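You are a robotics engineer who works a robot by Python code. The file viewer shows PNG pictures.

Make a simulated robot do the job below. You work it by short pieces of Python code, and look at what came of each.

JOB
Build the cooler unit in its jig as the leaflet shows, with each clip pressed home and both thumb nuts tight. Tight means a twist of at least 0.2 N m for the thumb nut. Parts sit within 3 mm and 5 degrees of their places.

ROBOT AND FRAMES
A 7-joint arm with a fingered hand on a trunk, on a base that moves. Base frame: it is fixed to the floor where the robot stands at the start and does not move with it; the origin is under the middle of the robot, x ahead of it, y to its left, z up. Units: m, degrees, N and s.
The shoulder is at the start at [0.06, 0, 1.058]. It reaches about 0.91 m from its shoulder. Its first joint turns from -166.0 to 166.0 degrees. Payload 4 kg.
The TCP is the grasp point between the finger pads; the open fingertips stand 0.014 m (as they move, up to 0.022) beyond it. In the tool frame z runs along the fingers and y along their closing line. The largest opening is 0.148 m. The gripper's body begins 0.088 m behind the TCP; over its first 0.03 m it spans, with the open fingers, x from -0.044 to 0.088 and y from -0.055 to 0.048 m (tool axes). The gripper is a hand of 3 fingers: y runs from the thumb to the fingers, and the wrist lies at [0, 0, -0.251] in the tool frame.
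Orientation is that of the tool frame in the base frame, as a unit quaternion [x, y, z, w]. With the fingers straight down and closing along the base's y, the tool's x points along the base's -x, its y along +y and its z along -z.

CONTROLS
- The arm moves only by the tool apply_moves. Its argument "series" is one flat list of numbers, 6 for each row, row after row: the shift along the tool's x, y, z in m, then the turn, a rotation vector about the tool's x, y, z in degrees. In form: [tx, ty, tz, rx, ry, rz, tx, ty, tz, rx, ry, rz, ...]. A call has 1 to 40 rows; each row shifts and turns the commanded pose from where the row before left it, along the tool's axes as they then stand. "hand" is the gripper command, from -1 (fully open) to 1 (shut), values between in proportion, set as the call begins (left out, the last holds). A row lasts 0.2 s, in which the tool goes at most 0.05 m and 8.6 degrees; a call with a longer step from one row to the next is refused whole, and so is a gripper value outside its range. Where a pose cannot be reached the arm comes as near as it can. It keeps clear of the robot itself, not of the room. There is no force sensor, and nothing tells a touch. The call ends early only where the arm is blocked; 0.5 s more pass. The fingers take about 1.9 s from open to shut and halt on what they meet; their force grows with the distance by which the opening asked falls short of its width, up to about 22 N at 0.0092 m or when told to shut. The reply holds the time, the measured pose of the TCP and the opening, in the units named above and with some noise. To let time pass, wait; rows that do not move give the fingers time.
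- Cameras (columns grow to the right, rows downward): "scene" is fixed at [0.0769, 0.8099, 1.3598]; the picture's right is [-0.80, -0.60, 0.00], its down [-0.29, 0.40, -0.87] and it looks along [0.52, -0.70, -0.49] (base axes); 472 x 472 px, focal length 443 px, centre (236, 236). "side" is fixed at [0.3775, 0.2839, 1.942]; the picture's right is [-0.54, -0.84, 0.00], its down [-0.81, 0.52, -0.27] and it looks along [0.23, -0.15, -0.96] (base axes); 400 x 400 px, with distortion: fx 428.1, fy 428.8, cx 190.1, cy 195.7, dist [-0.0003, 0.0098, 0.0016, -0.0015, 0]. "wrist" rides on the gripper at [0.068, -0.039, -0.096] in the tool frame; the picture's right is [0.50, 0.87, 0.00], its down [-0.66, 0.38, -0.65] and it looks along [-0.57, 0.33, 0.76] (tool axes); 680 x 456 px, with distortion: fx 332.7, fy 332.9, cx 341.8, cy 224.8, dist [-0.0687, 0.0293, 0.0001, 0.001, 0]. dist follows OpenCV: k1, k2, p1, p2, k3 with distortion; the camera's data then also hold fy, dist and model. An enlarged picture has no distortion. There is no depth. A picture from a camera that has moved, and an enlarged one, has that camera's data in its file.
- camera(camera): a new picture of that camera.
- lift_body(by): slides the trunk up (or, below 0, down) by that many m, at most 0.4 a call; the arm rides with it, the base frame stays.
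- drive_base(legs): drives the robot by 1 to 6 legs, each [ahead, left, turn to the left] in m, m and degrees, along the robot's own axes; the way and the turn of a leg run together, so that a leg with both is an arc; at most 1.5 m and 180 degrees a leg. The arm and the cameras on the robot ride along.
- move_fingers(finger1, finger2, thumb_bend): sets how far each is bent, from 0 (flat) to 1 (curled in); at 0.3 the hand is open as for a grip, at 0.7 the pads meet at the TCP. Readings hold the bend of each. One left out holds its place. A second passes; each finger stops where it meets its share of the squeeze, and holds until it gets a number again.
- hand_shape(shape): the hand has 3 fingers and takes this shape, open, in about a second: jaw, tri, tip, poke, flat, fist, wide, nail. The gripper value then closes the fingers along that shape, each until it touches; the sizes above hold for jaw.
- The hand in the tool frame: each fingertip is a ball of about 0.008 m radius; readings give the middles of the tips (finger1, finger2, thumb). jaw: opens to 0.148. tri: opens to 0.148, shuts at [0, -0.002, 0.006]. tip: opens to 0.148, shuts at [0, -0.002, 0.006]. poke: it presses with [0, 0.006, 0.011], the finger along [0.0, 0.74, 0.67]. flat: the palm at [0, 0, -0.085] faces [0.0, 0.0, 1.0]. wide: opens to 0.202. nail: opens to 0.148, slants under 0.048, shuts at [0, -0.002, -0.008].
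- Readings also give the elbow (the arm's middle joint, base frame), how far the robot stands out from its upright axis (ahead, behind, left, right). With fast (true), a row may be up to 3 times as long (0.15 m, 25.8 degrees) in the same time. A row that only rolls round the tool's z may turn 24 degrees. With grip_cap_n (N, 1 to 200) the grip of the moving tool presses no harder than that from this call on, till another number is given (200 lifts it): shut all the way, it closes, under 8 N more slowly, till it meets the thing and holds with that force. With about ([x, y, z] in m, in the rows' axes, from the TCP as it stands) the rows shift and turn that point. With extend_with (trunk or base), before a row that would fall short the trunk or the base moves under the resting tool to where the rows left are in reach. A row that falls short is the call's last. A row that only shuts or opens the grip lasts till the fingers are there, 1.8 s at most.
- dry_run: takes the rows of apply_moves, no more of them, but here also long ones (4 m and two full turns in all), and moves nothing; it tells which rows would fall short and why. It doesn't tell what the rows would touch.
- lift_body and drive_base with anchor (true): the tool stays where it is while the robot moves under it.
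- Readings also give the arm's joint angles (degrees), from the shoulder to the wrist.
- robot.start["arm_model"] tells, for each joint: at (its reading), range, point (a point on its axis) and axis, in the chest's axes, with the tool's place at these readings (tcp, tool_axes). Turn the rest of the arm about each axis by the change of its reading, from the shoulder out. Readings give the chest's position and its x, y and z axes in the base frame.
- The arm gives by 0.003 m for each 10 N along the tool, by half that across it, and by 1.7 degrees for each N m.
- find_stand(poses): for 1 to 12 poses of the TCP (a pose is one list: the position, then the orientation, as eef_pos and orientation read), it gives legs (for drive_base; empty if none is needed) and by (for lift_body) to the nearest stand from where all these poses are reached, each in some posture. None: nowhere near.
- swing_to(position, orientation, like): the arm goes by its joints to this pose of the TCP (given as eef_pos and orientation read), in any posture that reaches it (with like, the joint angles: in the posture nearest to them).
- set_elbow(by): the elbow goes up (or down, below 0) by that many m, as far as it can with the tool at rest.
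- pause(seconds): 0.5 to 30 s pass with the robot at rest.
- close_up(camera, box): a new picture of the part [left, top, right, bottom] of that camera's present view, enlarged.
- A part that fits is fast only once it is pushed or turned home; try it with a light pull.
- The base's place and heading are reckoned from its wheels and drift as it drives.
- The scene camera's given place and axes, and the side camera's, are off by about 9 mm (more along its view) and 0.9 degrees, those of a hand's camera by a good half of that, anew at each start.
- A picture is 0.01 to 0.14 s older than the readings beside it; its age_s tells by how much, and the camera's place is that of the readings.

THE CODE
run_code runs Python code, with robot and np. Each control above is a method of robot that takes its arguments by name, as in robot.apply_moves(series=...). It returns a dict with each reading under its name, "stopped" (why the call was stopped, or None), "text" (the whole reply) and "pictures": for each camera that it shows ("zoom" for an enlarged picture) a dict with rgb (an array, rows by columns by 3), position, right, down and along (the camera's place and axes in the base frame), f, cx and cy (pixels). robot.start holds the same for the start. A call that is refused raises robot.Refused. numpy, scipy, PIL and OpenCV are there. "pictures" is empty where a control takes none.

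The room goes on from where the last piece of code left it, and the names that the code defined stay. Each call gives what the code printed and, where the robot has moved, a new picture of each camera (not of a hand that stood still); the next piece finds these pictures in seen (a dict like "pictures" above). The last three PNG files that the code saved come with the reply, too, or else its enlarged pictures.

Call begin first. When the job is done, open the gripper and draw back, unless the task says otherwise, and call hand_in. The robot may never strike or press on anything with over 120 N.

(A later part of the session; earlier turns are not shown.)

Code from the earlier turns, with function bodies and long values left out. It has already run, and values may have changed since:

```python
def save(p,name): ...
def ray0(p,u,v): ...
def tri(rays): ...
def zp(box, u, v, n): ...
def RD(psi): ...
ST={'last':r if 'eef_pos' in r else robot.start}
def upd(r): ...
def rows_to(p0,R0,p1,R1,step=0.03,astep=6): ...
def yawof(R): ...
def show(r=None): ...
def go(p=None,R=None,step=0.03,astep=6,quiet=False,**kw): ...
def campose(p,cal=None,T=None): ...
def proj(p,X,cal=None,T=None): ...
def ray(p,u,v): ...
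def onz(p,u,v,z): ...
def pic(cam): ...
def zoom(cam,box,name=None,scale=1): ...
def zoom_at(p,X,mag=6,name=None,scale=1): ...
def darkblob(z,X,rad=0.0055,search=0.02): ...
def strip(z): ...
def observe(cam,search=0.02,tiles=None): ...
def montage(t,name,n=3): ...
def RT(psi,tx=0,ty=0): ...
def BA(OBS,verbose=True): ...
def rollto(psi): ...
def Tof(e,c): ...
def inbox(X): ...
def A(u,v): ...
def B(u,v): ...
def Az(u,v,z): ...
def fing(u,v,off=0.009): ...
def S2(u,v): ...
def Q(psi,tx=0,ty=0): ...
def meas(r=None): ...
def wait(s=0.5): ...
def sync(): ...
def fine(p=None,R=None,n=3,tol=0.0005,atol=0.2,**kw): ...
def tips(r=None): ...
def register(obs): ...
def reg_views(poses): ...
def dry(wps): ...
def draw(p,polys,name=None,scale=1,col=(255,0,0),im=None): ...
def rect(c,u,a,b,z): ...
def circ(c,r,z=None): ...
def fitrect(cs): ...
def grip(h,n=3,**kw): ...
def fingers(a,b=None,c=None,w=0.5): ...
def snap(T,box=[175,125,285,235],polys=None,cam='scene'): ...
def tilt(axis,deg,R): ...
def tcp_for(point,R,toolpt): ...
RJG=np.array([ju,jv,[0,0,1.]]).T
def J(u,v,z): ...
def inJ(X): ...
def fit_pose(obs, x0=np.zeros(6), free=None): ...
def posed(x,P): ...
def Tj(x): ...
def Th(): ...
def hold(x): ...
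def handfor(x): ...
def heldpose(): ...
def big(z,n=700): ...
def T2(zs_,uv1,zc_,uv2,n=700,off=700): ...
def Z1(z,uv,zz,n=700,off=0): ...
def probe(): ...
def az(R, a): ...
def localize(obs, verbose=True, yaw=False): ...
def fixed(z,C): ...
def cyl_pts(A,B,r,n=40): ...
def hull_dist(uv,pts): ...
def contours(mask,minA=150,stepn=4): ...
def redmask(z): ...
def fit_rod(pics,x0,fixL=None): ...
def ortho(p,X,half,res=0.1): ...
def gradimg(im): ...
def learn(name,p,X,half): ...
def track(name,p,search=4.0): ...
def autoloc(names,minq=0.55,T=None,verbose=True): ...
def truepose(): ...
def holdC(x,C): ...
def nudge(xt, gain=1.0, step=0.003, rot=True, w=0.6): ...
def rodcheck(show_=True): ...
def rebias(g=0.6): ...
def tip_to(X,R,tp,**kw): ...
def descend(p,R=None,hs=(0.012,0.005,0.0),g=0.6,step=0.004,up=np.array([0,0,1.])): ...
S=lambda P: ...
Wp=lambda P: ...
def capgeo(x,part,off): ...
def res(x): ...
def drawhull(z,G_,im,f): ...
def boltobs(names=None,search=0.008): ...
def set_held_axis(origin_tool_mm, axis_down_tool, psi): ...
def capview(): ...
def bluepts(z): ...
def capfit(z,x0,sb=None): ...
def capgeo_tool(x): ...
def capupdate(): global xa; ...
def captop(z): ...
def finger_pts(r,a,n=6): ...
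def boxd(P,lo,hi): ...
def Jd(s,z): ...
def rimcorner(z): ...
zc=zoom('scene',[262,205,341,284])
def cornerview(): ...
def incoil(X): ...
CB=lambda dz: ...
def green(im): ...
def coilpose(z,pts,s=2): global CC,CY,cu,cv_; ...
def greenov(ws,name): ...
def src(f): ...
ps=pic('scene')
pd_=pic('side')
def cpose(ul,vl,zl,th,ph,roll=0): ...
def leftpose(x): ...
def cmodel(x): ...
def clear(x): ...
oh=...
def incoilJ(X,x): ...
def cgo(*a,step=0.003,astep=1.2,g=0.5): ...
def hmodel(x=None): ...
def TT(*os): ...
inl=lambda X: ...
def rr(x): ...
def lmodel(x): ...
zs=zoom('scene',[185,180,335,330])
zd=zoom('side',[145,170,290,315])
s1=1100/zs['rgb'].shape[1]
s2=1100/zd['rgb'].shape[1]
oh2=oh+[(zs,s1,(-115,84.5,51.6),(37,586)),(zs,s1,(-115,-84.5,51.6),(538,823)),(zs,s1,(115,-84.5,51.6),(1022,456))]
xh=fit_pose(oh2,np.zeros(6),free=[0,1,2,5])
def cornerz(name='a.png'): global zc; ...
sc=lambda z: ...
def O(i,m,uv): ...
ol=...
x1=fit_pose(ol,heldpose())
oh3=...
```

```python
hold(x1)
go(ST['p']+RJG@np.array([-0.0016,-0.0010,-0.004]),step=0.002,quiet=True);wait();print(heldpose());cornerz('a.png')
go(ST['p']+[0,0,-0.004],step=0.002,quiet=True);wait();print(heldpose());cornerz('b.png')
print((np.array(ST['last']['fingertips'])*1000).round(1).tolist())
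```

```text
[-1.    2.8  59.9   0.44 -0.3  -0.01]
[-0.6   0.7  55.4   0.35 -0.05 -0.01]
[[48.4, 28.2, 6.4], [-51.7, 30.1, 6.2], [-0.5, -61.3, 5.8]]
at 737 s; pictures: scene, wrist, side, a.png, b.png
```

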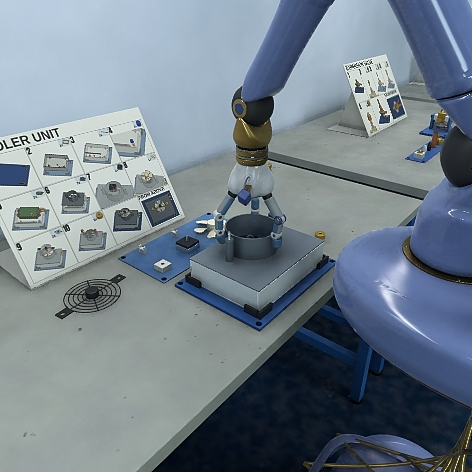

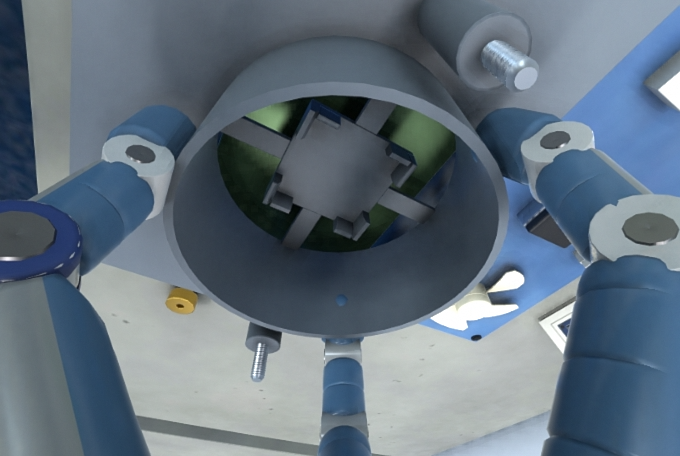

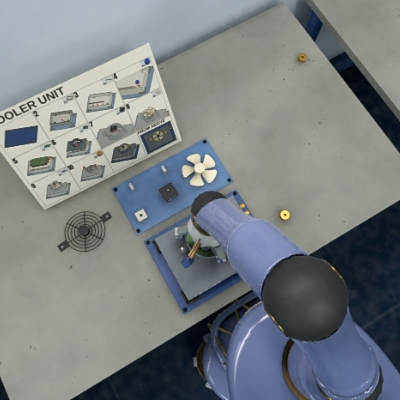

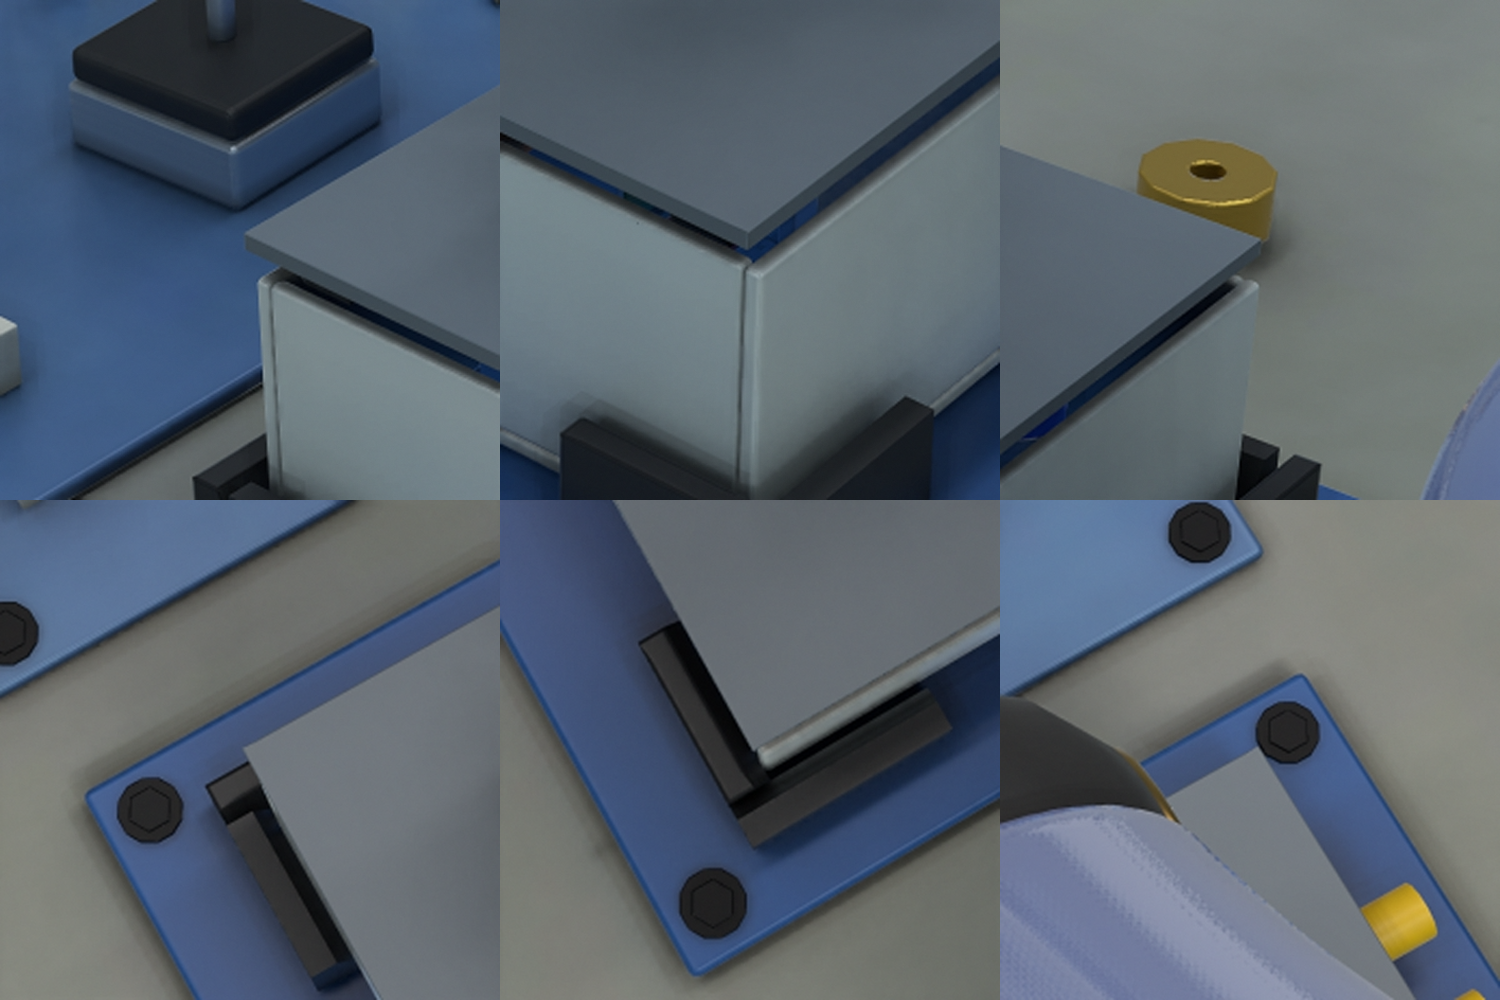

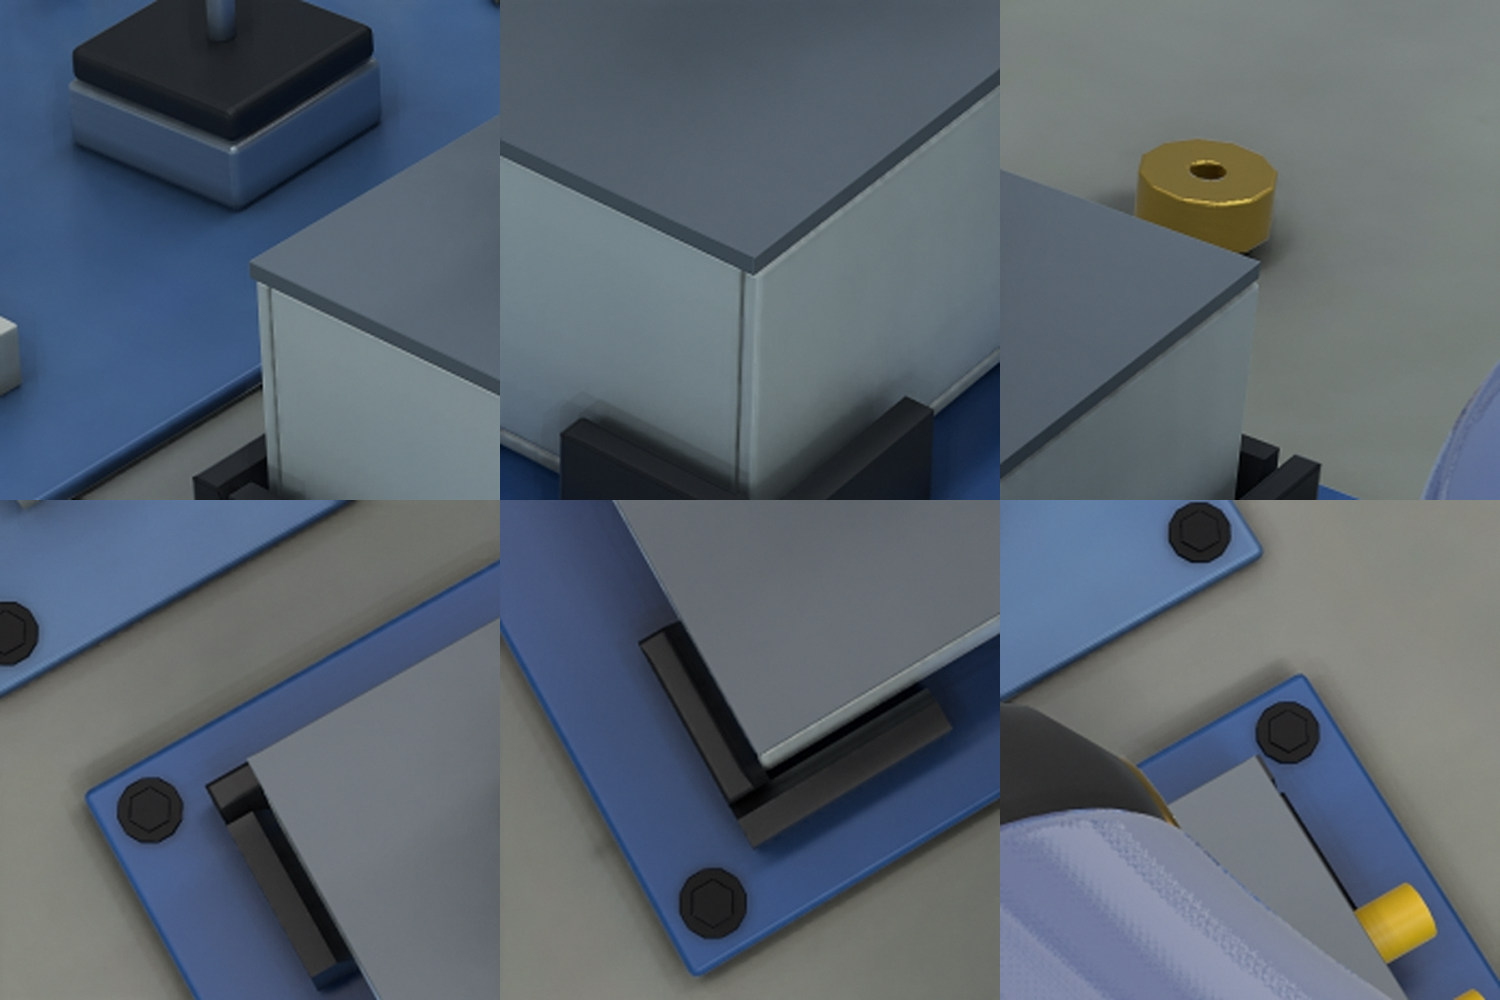

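```python
p0=ST['p'].copy()
go(p0+[0,0,-0.004],step=0.002,quiet=True);wait();print(heldpose())
go(p0+[0,0,-0.008],step=0.002,quiet=True);wait();print(heldpose(),(np.array(ST['last']['fingertips'])*1000).round(1).tolist());cornerz('a.png')
go(p0+[0,0,0.003],step=0.002,quiet=True);wait();print(heldpose(),(np.array(ST['last']['fingertips'])*1000).round(1).tolist());cornerz('b.png')
```

```text
[-0.6   1.   54.3   0.19 -0.06 -0.01]
[ 0.    1.9  53.    0.35 -0.05 -0.18] [[49.1, 28.0, 5.5], [-52.7, 29.6, 5.9], [-0.1, -61.8, 6.1]]
[ 0.6   1.7  55.7   0.27 -0.14 -0.18] [[49.4, 27.8, 6.0], [-52.7, 29.6, 5.9], [-0.1, -61.8, 6.1]]
at 742 s; pictures: scene, wrist, side, a.png, b.png
```

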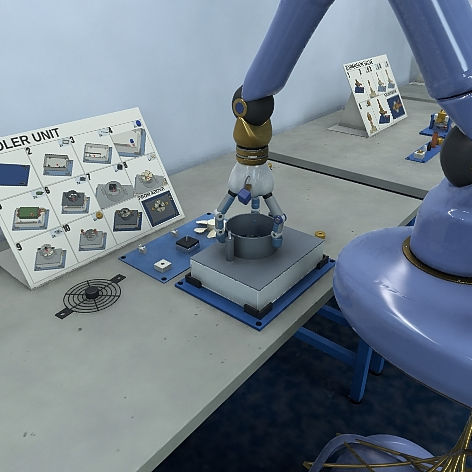

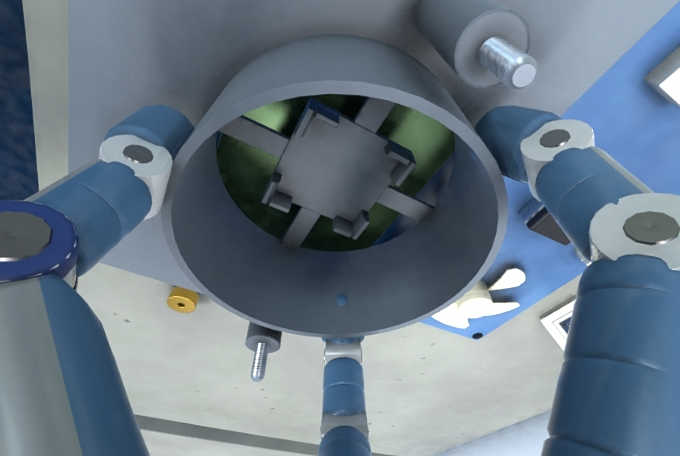

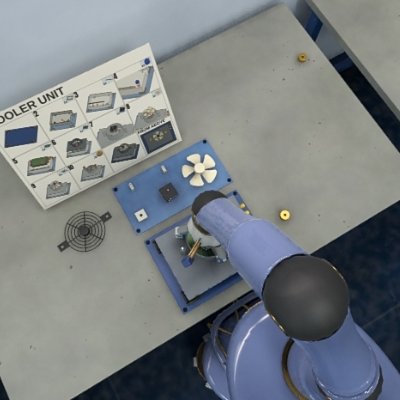

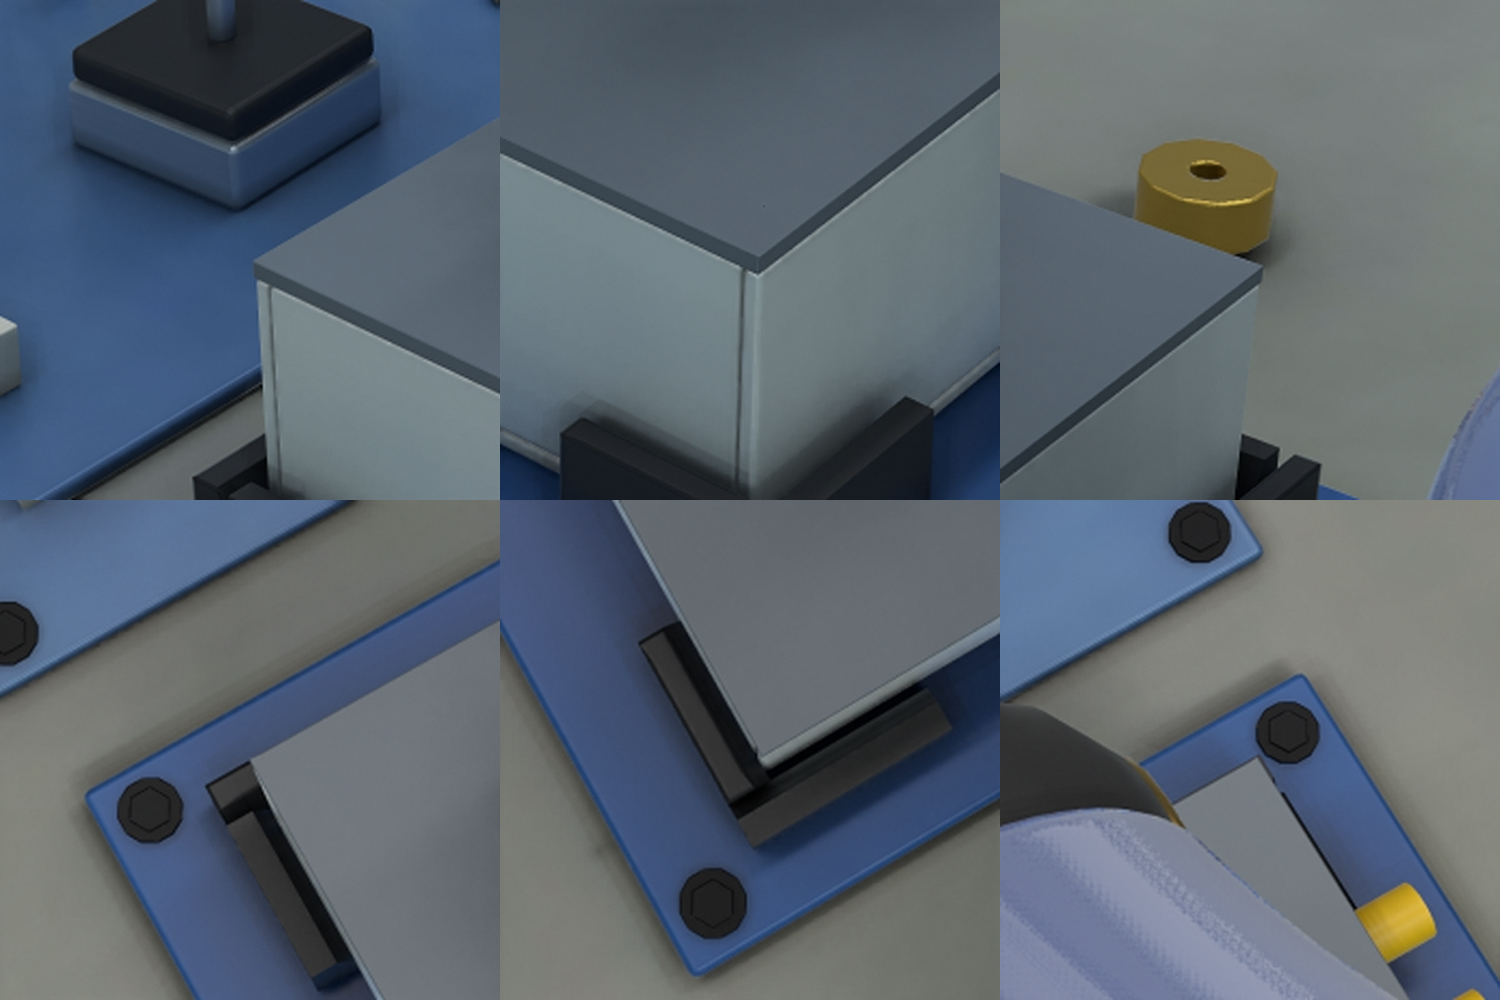

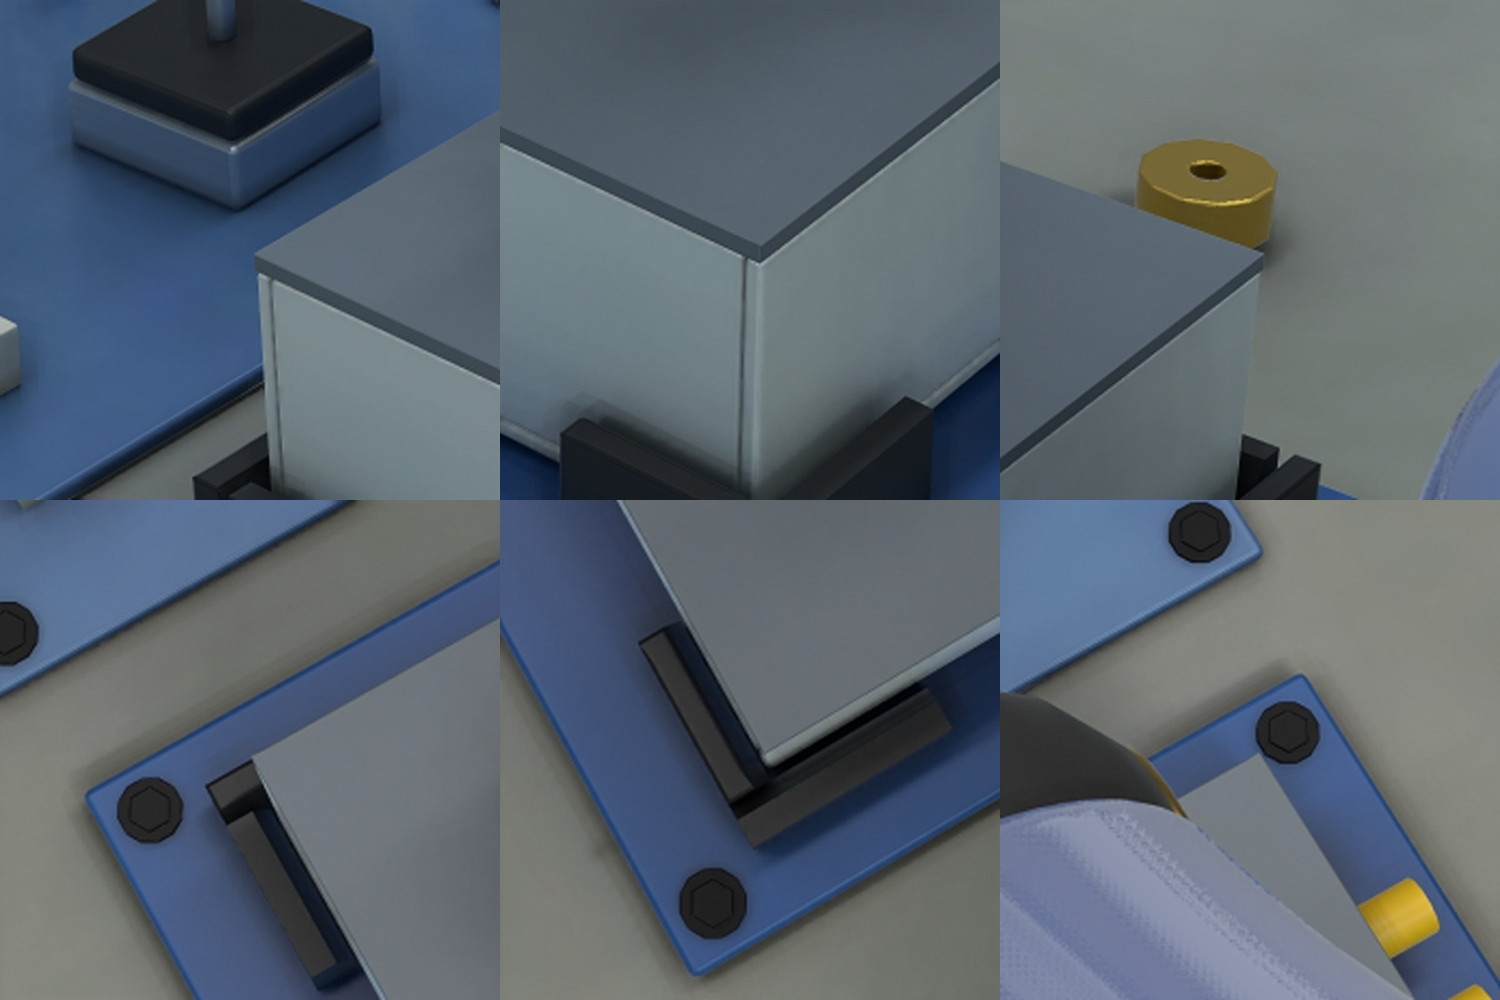

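```python
go(p0+[0,0,-0.002],step=0.002,quiet=True);wait()
go(p0+[0,0,-0.011],step=0.002,quiet=True);wait();print(heldpose(),(np.array(ST['last']['fingertips'])*1000).round(1).tolist())
go(p0+[0,0,-0.002],step=0.003,quiet=True);wait()
grip(-0.75,3)
go(ST['p']+[0,0,0.085],step=0.012,quiet=True)
go([0.50,-0.10,1.04],-100,astep=8);wait()
cornerz('a.png')
zd=zoom('side',[145,140,290,285+30]) if False else zoom('side',[140,165,290,315]);save(big(zd,1100),'b.png')
```

```text
[-0.3   2.1  53.3   0.43 -0.13 -0.01] [[49.3, 27.8, 5.7], [-51.8, 29.6, 5.9], [0.2, -62.3, 4.8]]
w 0.1301 tips [[63.4, 35.7, 6.5], [-62.8, 37.2, 6.1], [-0.6, -73.1, 5.7]]
t 753.6 pos [ 0.4959 -0.1012  1.0413] yaw -100.0 err mm [-4.1 -1.2  1.3] deg [-0.  -0.2  0. ] w 0.1301 q [1.8, 15.3, -34.0, 115.1, 11.0, 52.5, -31.2]
at 754 s; pictures: scene, wrist, side, a.png, b.png
```

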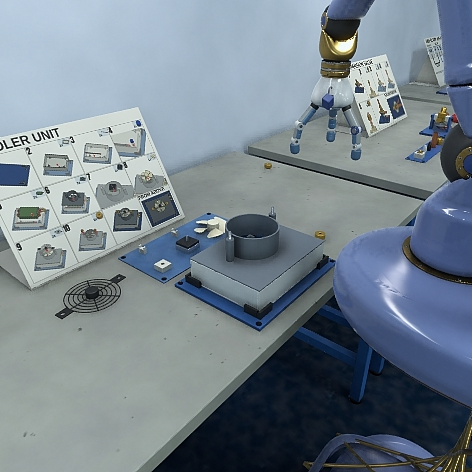

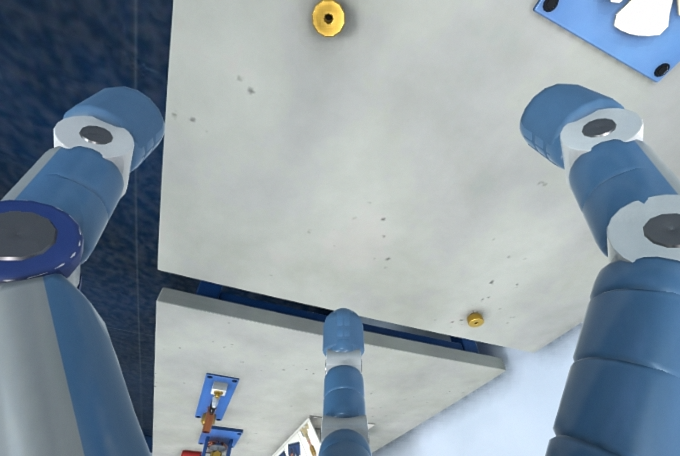

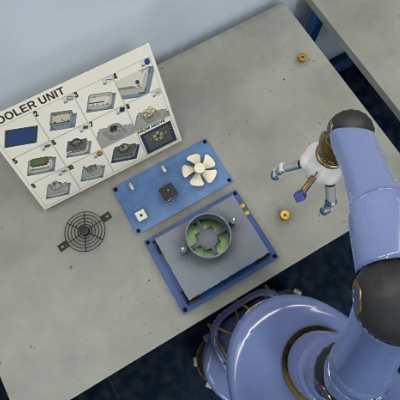

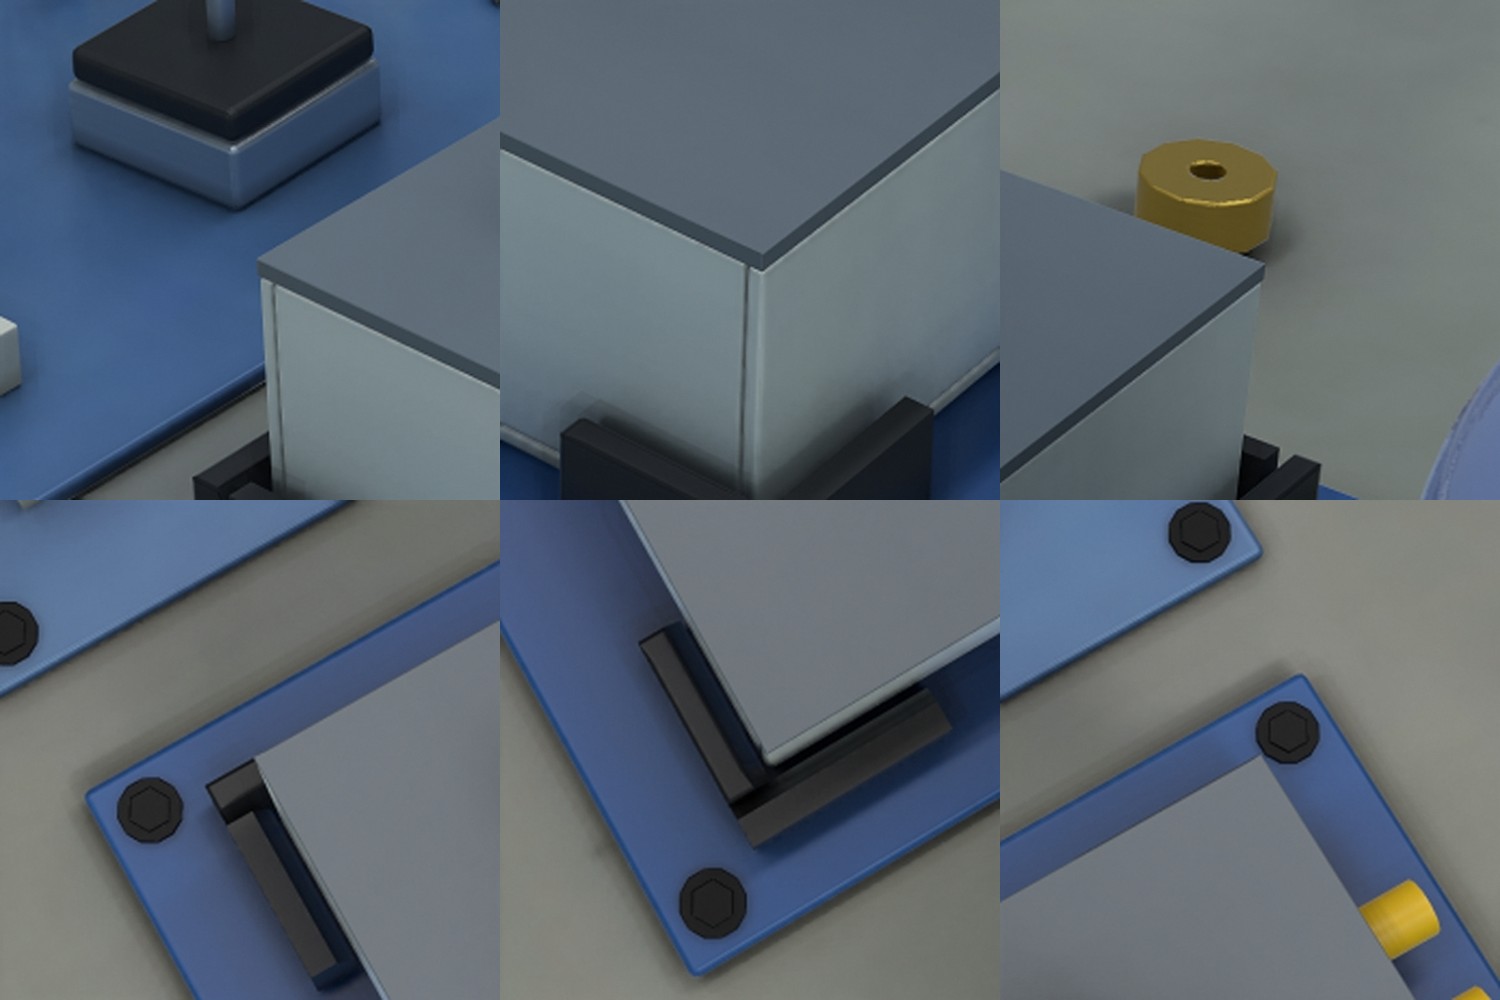

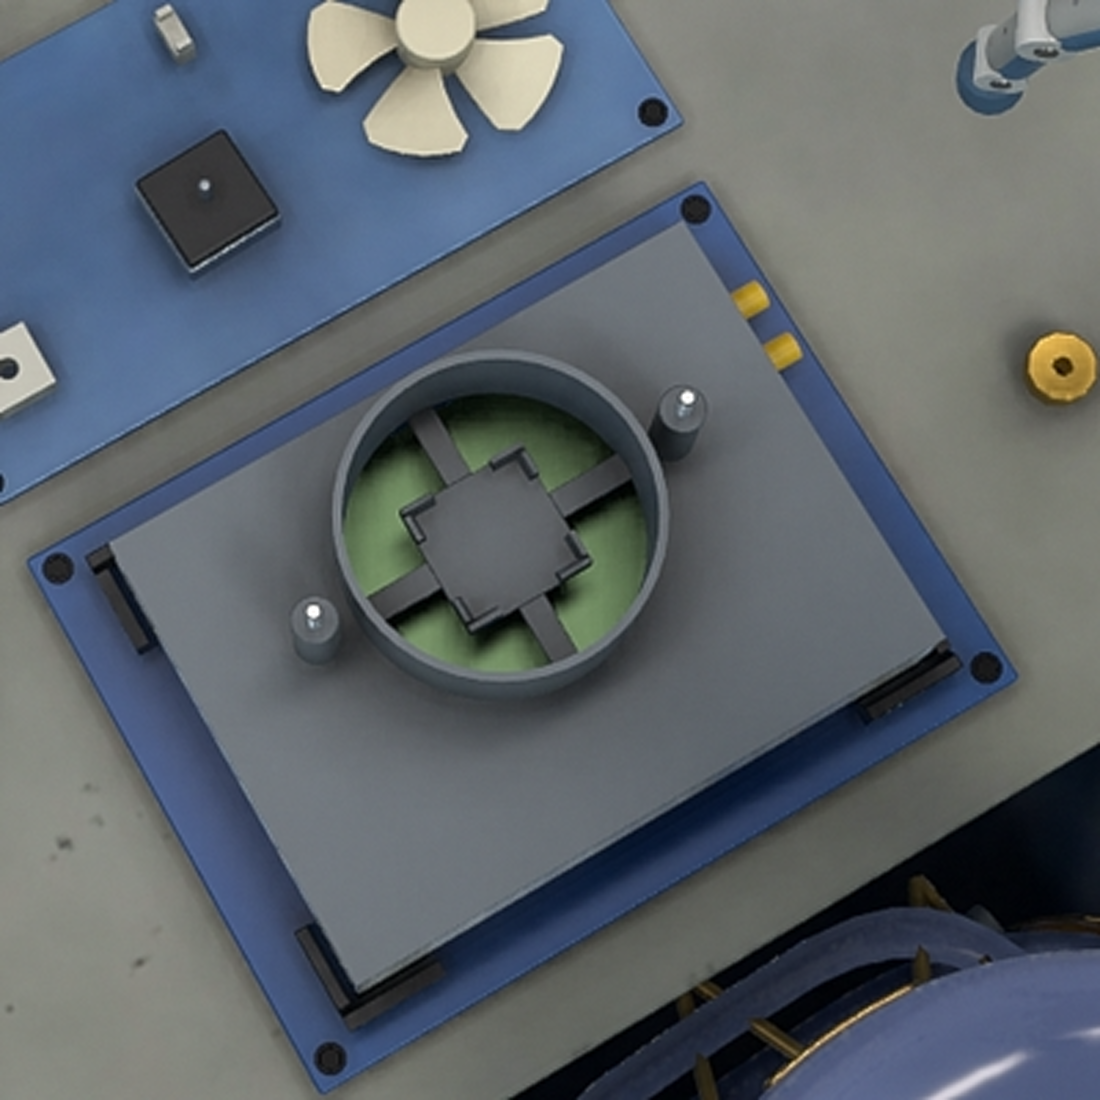

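```python
ol=[O(0,(-115,84.6,0),(258,261)),O(1,(-115,-84.6,0),(763,254)),O(2,(115,-84.6,0),(1265,264)),O(3,(-115,84.6,0),(256,759)),O(4,(-115,-84.6,0),(772,756)),O(5,(115,84.6,0),(1262,755))]
s2=1100/zd['rgb'].shape[1]
ol+=[(zd,s2,(115,-84.6,0),(945,638)),(zd,s2,(-70,20,63.3),(313,611)),(zd,s2,(70,20,63.3),(687,397))]
XL=fit_pose(ol,np.array([0,1,54.5,0,0,0.]))
r=upd(robot.hand_shape(shape='poke'));wait();print((np.array(ST['last']['fingertips'])*1000).round(1).tolist())
zs=zoom('scene',[280,50,400,170]);save(big(zs,800),'a.png')
```

```text
pose [-0.16  0.65 55.1   0.01 -0.01 -0.02] res [ 0.3 -0.   0.1  0.  -0.1 -0.1 -0.1  0.4 -0.8 -0.5  0.   0.4  0.2 -0.6  0.2  0.2  0.2  0.1]
[[16.3, 8.7, -32.9], [-15.9, 9.4, -32.9], [0.0, -0.9, 5.9]]
at 756 s; pictures: scene, wrist, side, a.png
```

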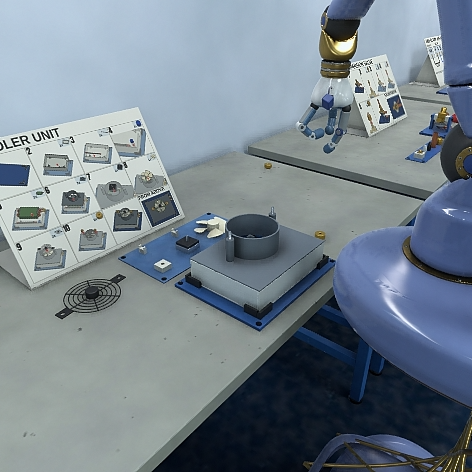

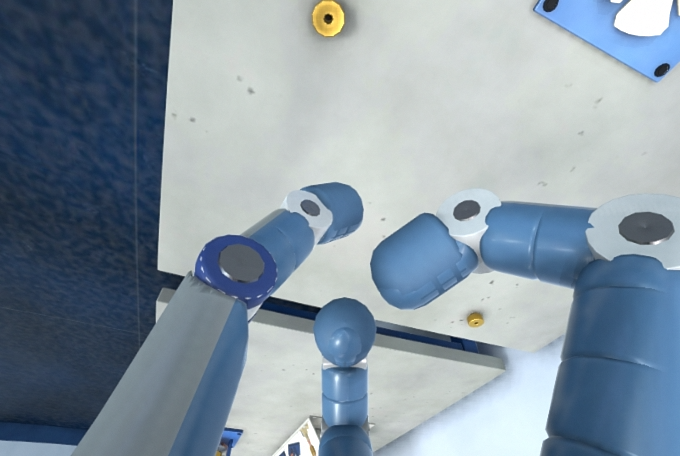

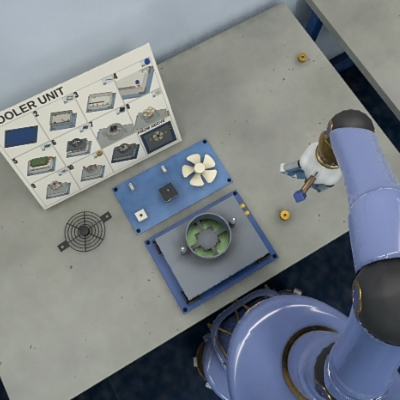

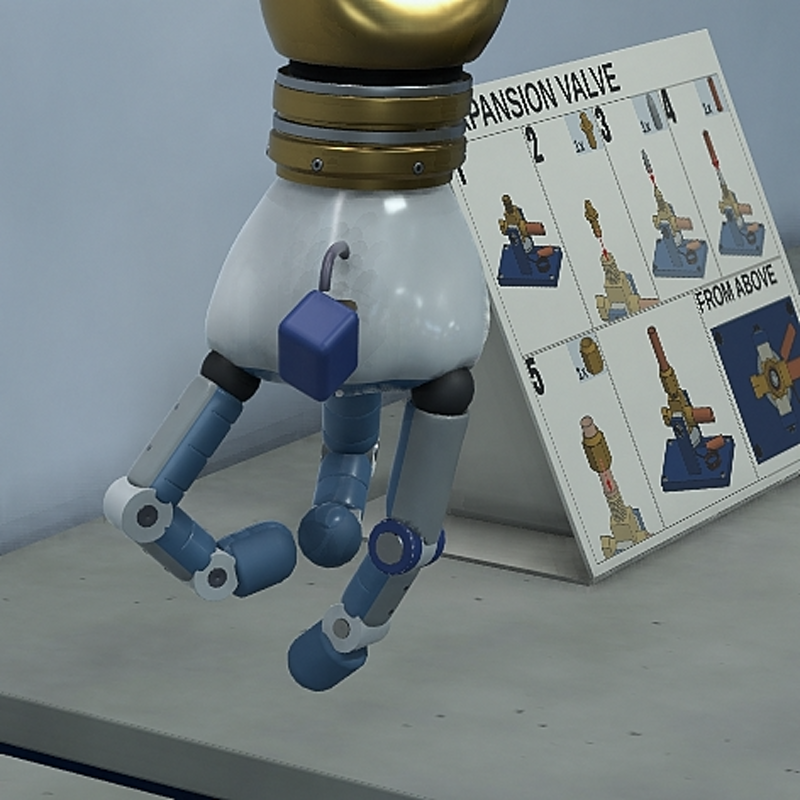

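```python
def chain(K,a,n=8):
    K=np.array(K,float);P=np.vstack([np.linspace(K[i],K[i+1],n) for i in range(len(K)-1)]);return np.c_[P[:,0]*np.cos(np.radians(a)),P[:,0]*np.sin(np.radians(a)),P[:,1]]
POKE=np.vstack([chain([(18,-33),(42,-27),(68,-49),(37,-89)],a) for a in (30,150)]+[chain([(1,6),(19,-9),(38,-39),(37,-89)],-90)])
def liddist(P):
    # P in lid frame, mm: distance to duct and posts
    r=np.hypot(P[:,0],P[:,1]-20);d=np.hypot(np.maximum(np.maximum(r-55.2,52-r),0),np.maximum(P[:,2]-47.6,0))
    for u in (-70,70):
        r=np.hypot(P[:,0]-u,P[:,1]-20);d=np.minimum(d,np.hypot(np.maximum(r-8,0),np.maximum(P[:,2]-47.5,0)));d=np.minimum(d,np.hypot(np.maximum(r-3,0),np.maximum(P[:,2]-63.3,0)))
    return d
plan=[]
for u,v in ((88,-70),(88,73),(-88,73),(-88,-70)):
    best=[]
    for psi in range(-170,-29,5):
        P=POKE@(RJG.T@RD(psi)).T+[u,v,8];best.append((round(min(liddist(P).min(),32),1),-abs(psi+100),psi))
    b=max(best);print(u,v,b);plan.append((u,v,b[2]))
tp=np.array([0,-0.0009,0.0059+0.008])
T=[]
for u,v,psi in plan:
    X=posed(XL,[(u,v,0)])[0];R=RD(psi)
    tip_to(X+[0,0,0.095],R,tp,step=0.04,astep=8,quiet=True);tip_to(X+[0,0,0.02],R,tp,step=0.02,quiet=True);wait();rebias(0.7)
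    tip_to(X+[0,0,0.002],R,tp,step=0.006,quiet=True)
    r=tip_to(X+[0,0,-0.011],R,tp,step=0.003,quiet=True);wait();pm,Rm=meas();print(u,v,'lag',round((pm[2]-ST['p'][2])*1000,1),'tip',inJ(tips()[2]),r['stopped'])
    snap(T,[175,165,345,335])
    tip_to(X+[0,0,0.01],R,tp,step=0.007,quiet=True);tip_to(X+[0,0,0.095],R,tp,step=0.03,quiet=True)
montage(T,'a.png',4);cornerz('b.png')
```

```text
88 -70 (32, -35, -65)
88 73 (np.float64(22.5), -20, -80)
-88 73 (np.float64(22.1), -5, -105)
-88 -70 (32, -20, -120)
88 -70 lag 8.8 tip [ 88.  -68.4  63.6] None
88 73 lag 8.6 tip [87.8 74.5 62.8] None
-88 73 lag 8.1 tip [-87.1  73.8  61.9] None
-88 -70 lag 9.7 tip [-86.3 -68.1  63.6] None
at 789 s; pictures: scene, wrist, side, a.png, b.png
```

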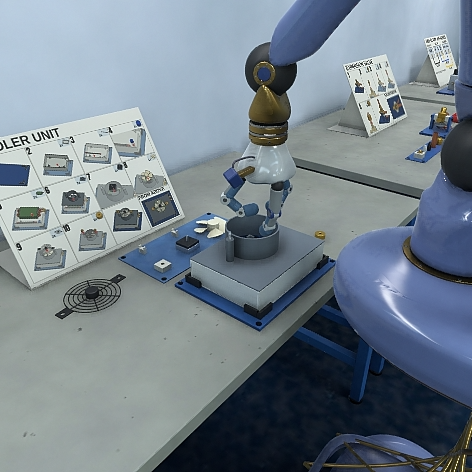

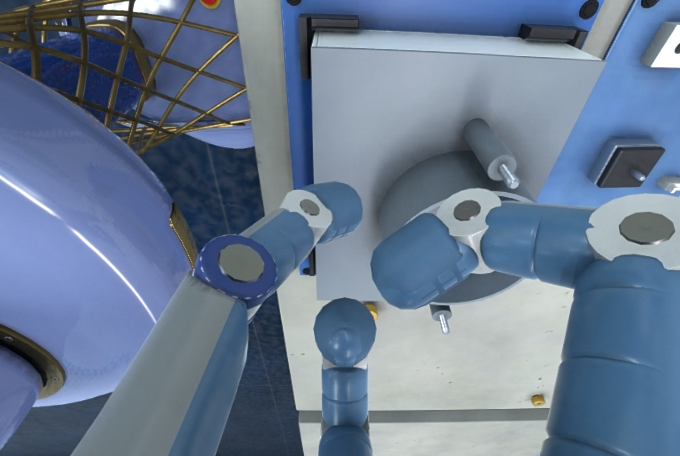

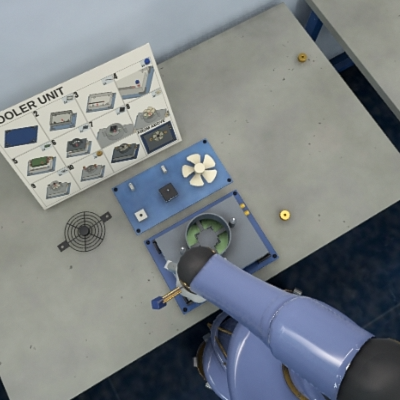

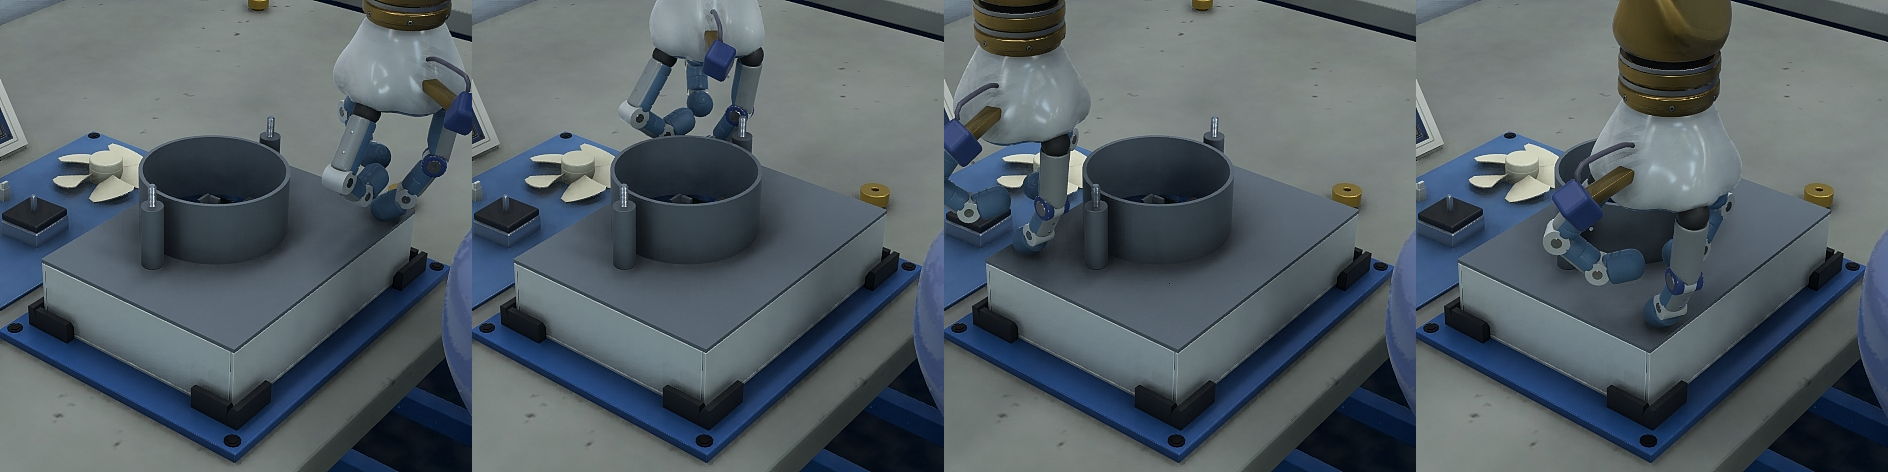

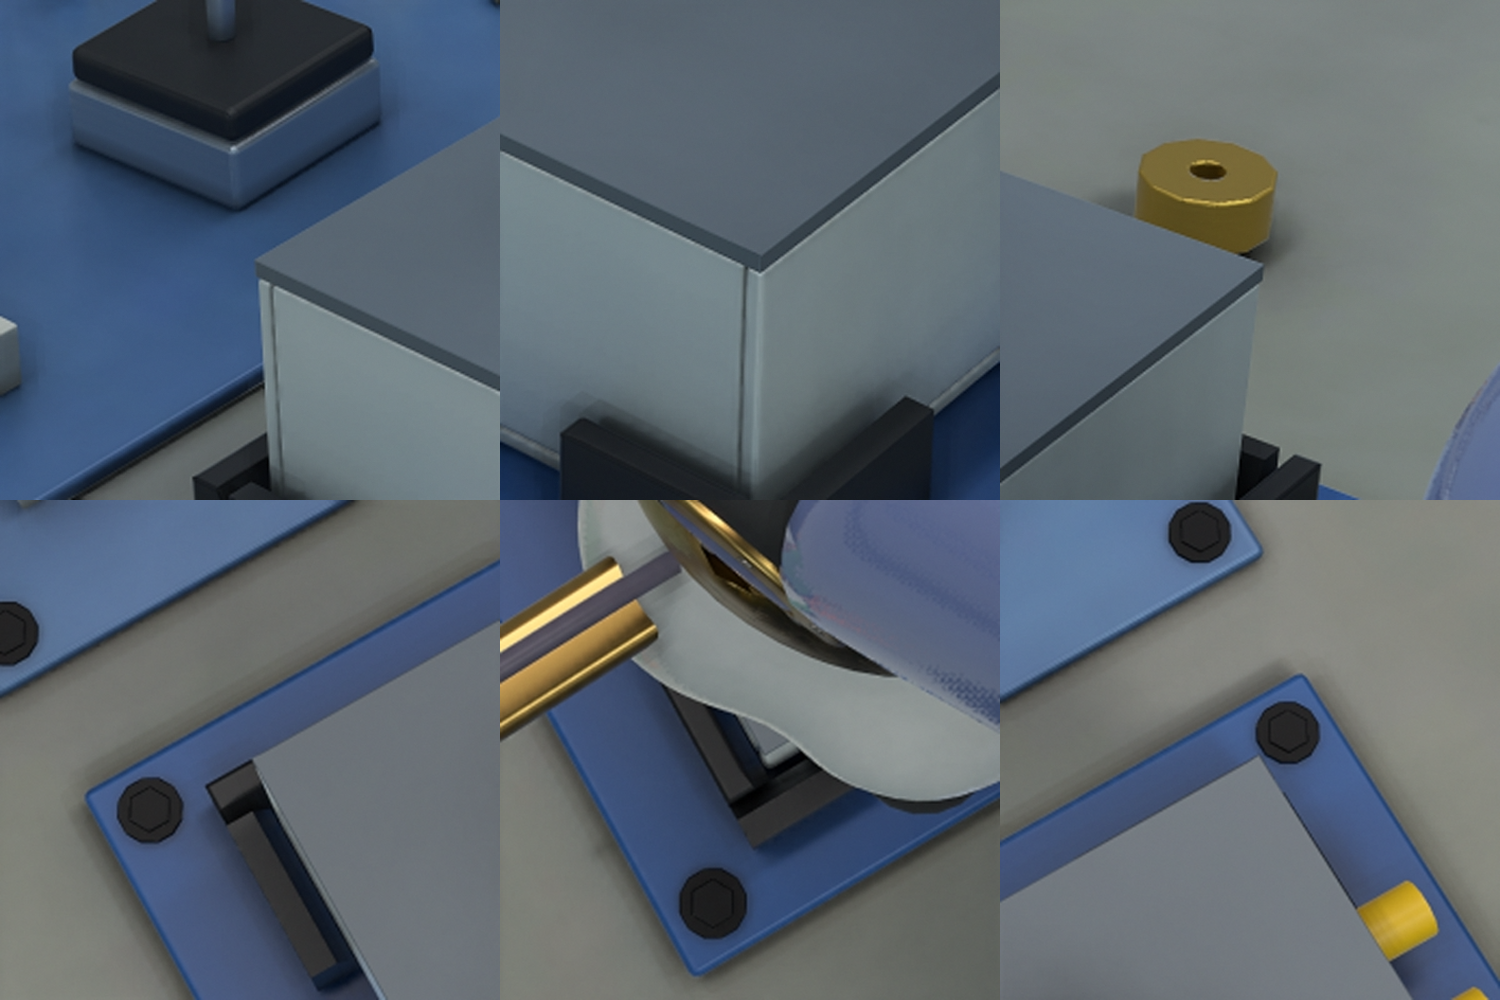

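```python
go(ST['p']+[0,0,0.04],quiet=True);r=upd(robot.hand_shape(shape='jaw'))
go([0.50,-0.10,1.04],-100,astep=8,quiet=True);wait()
Mo=np.array([0.6953,0.155,0.845]);Fa=np.array([0.7082,0.0477,0.84])
zm=[zoom_at(pd_,Mo,10),zoom_at(ps,Mo,12),zoom_at(pd_,J(0,20,60),10)]
montage([big(z,660) for z in zm],'a.png',3)
zf=[zoom_at(pd_,Fa,8),zoom_at(ps,Fa,8)]
montage([big(z,800) for z in zf],'b.png',2)
```

```text
at 794 s; pictures: scene, wrist, side, a.png, b.png
```

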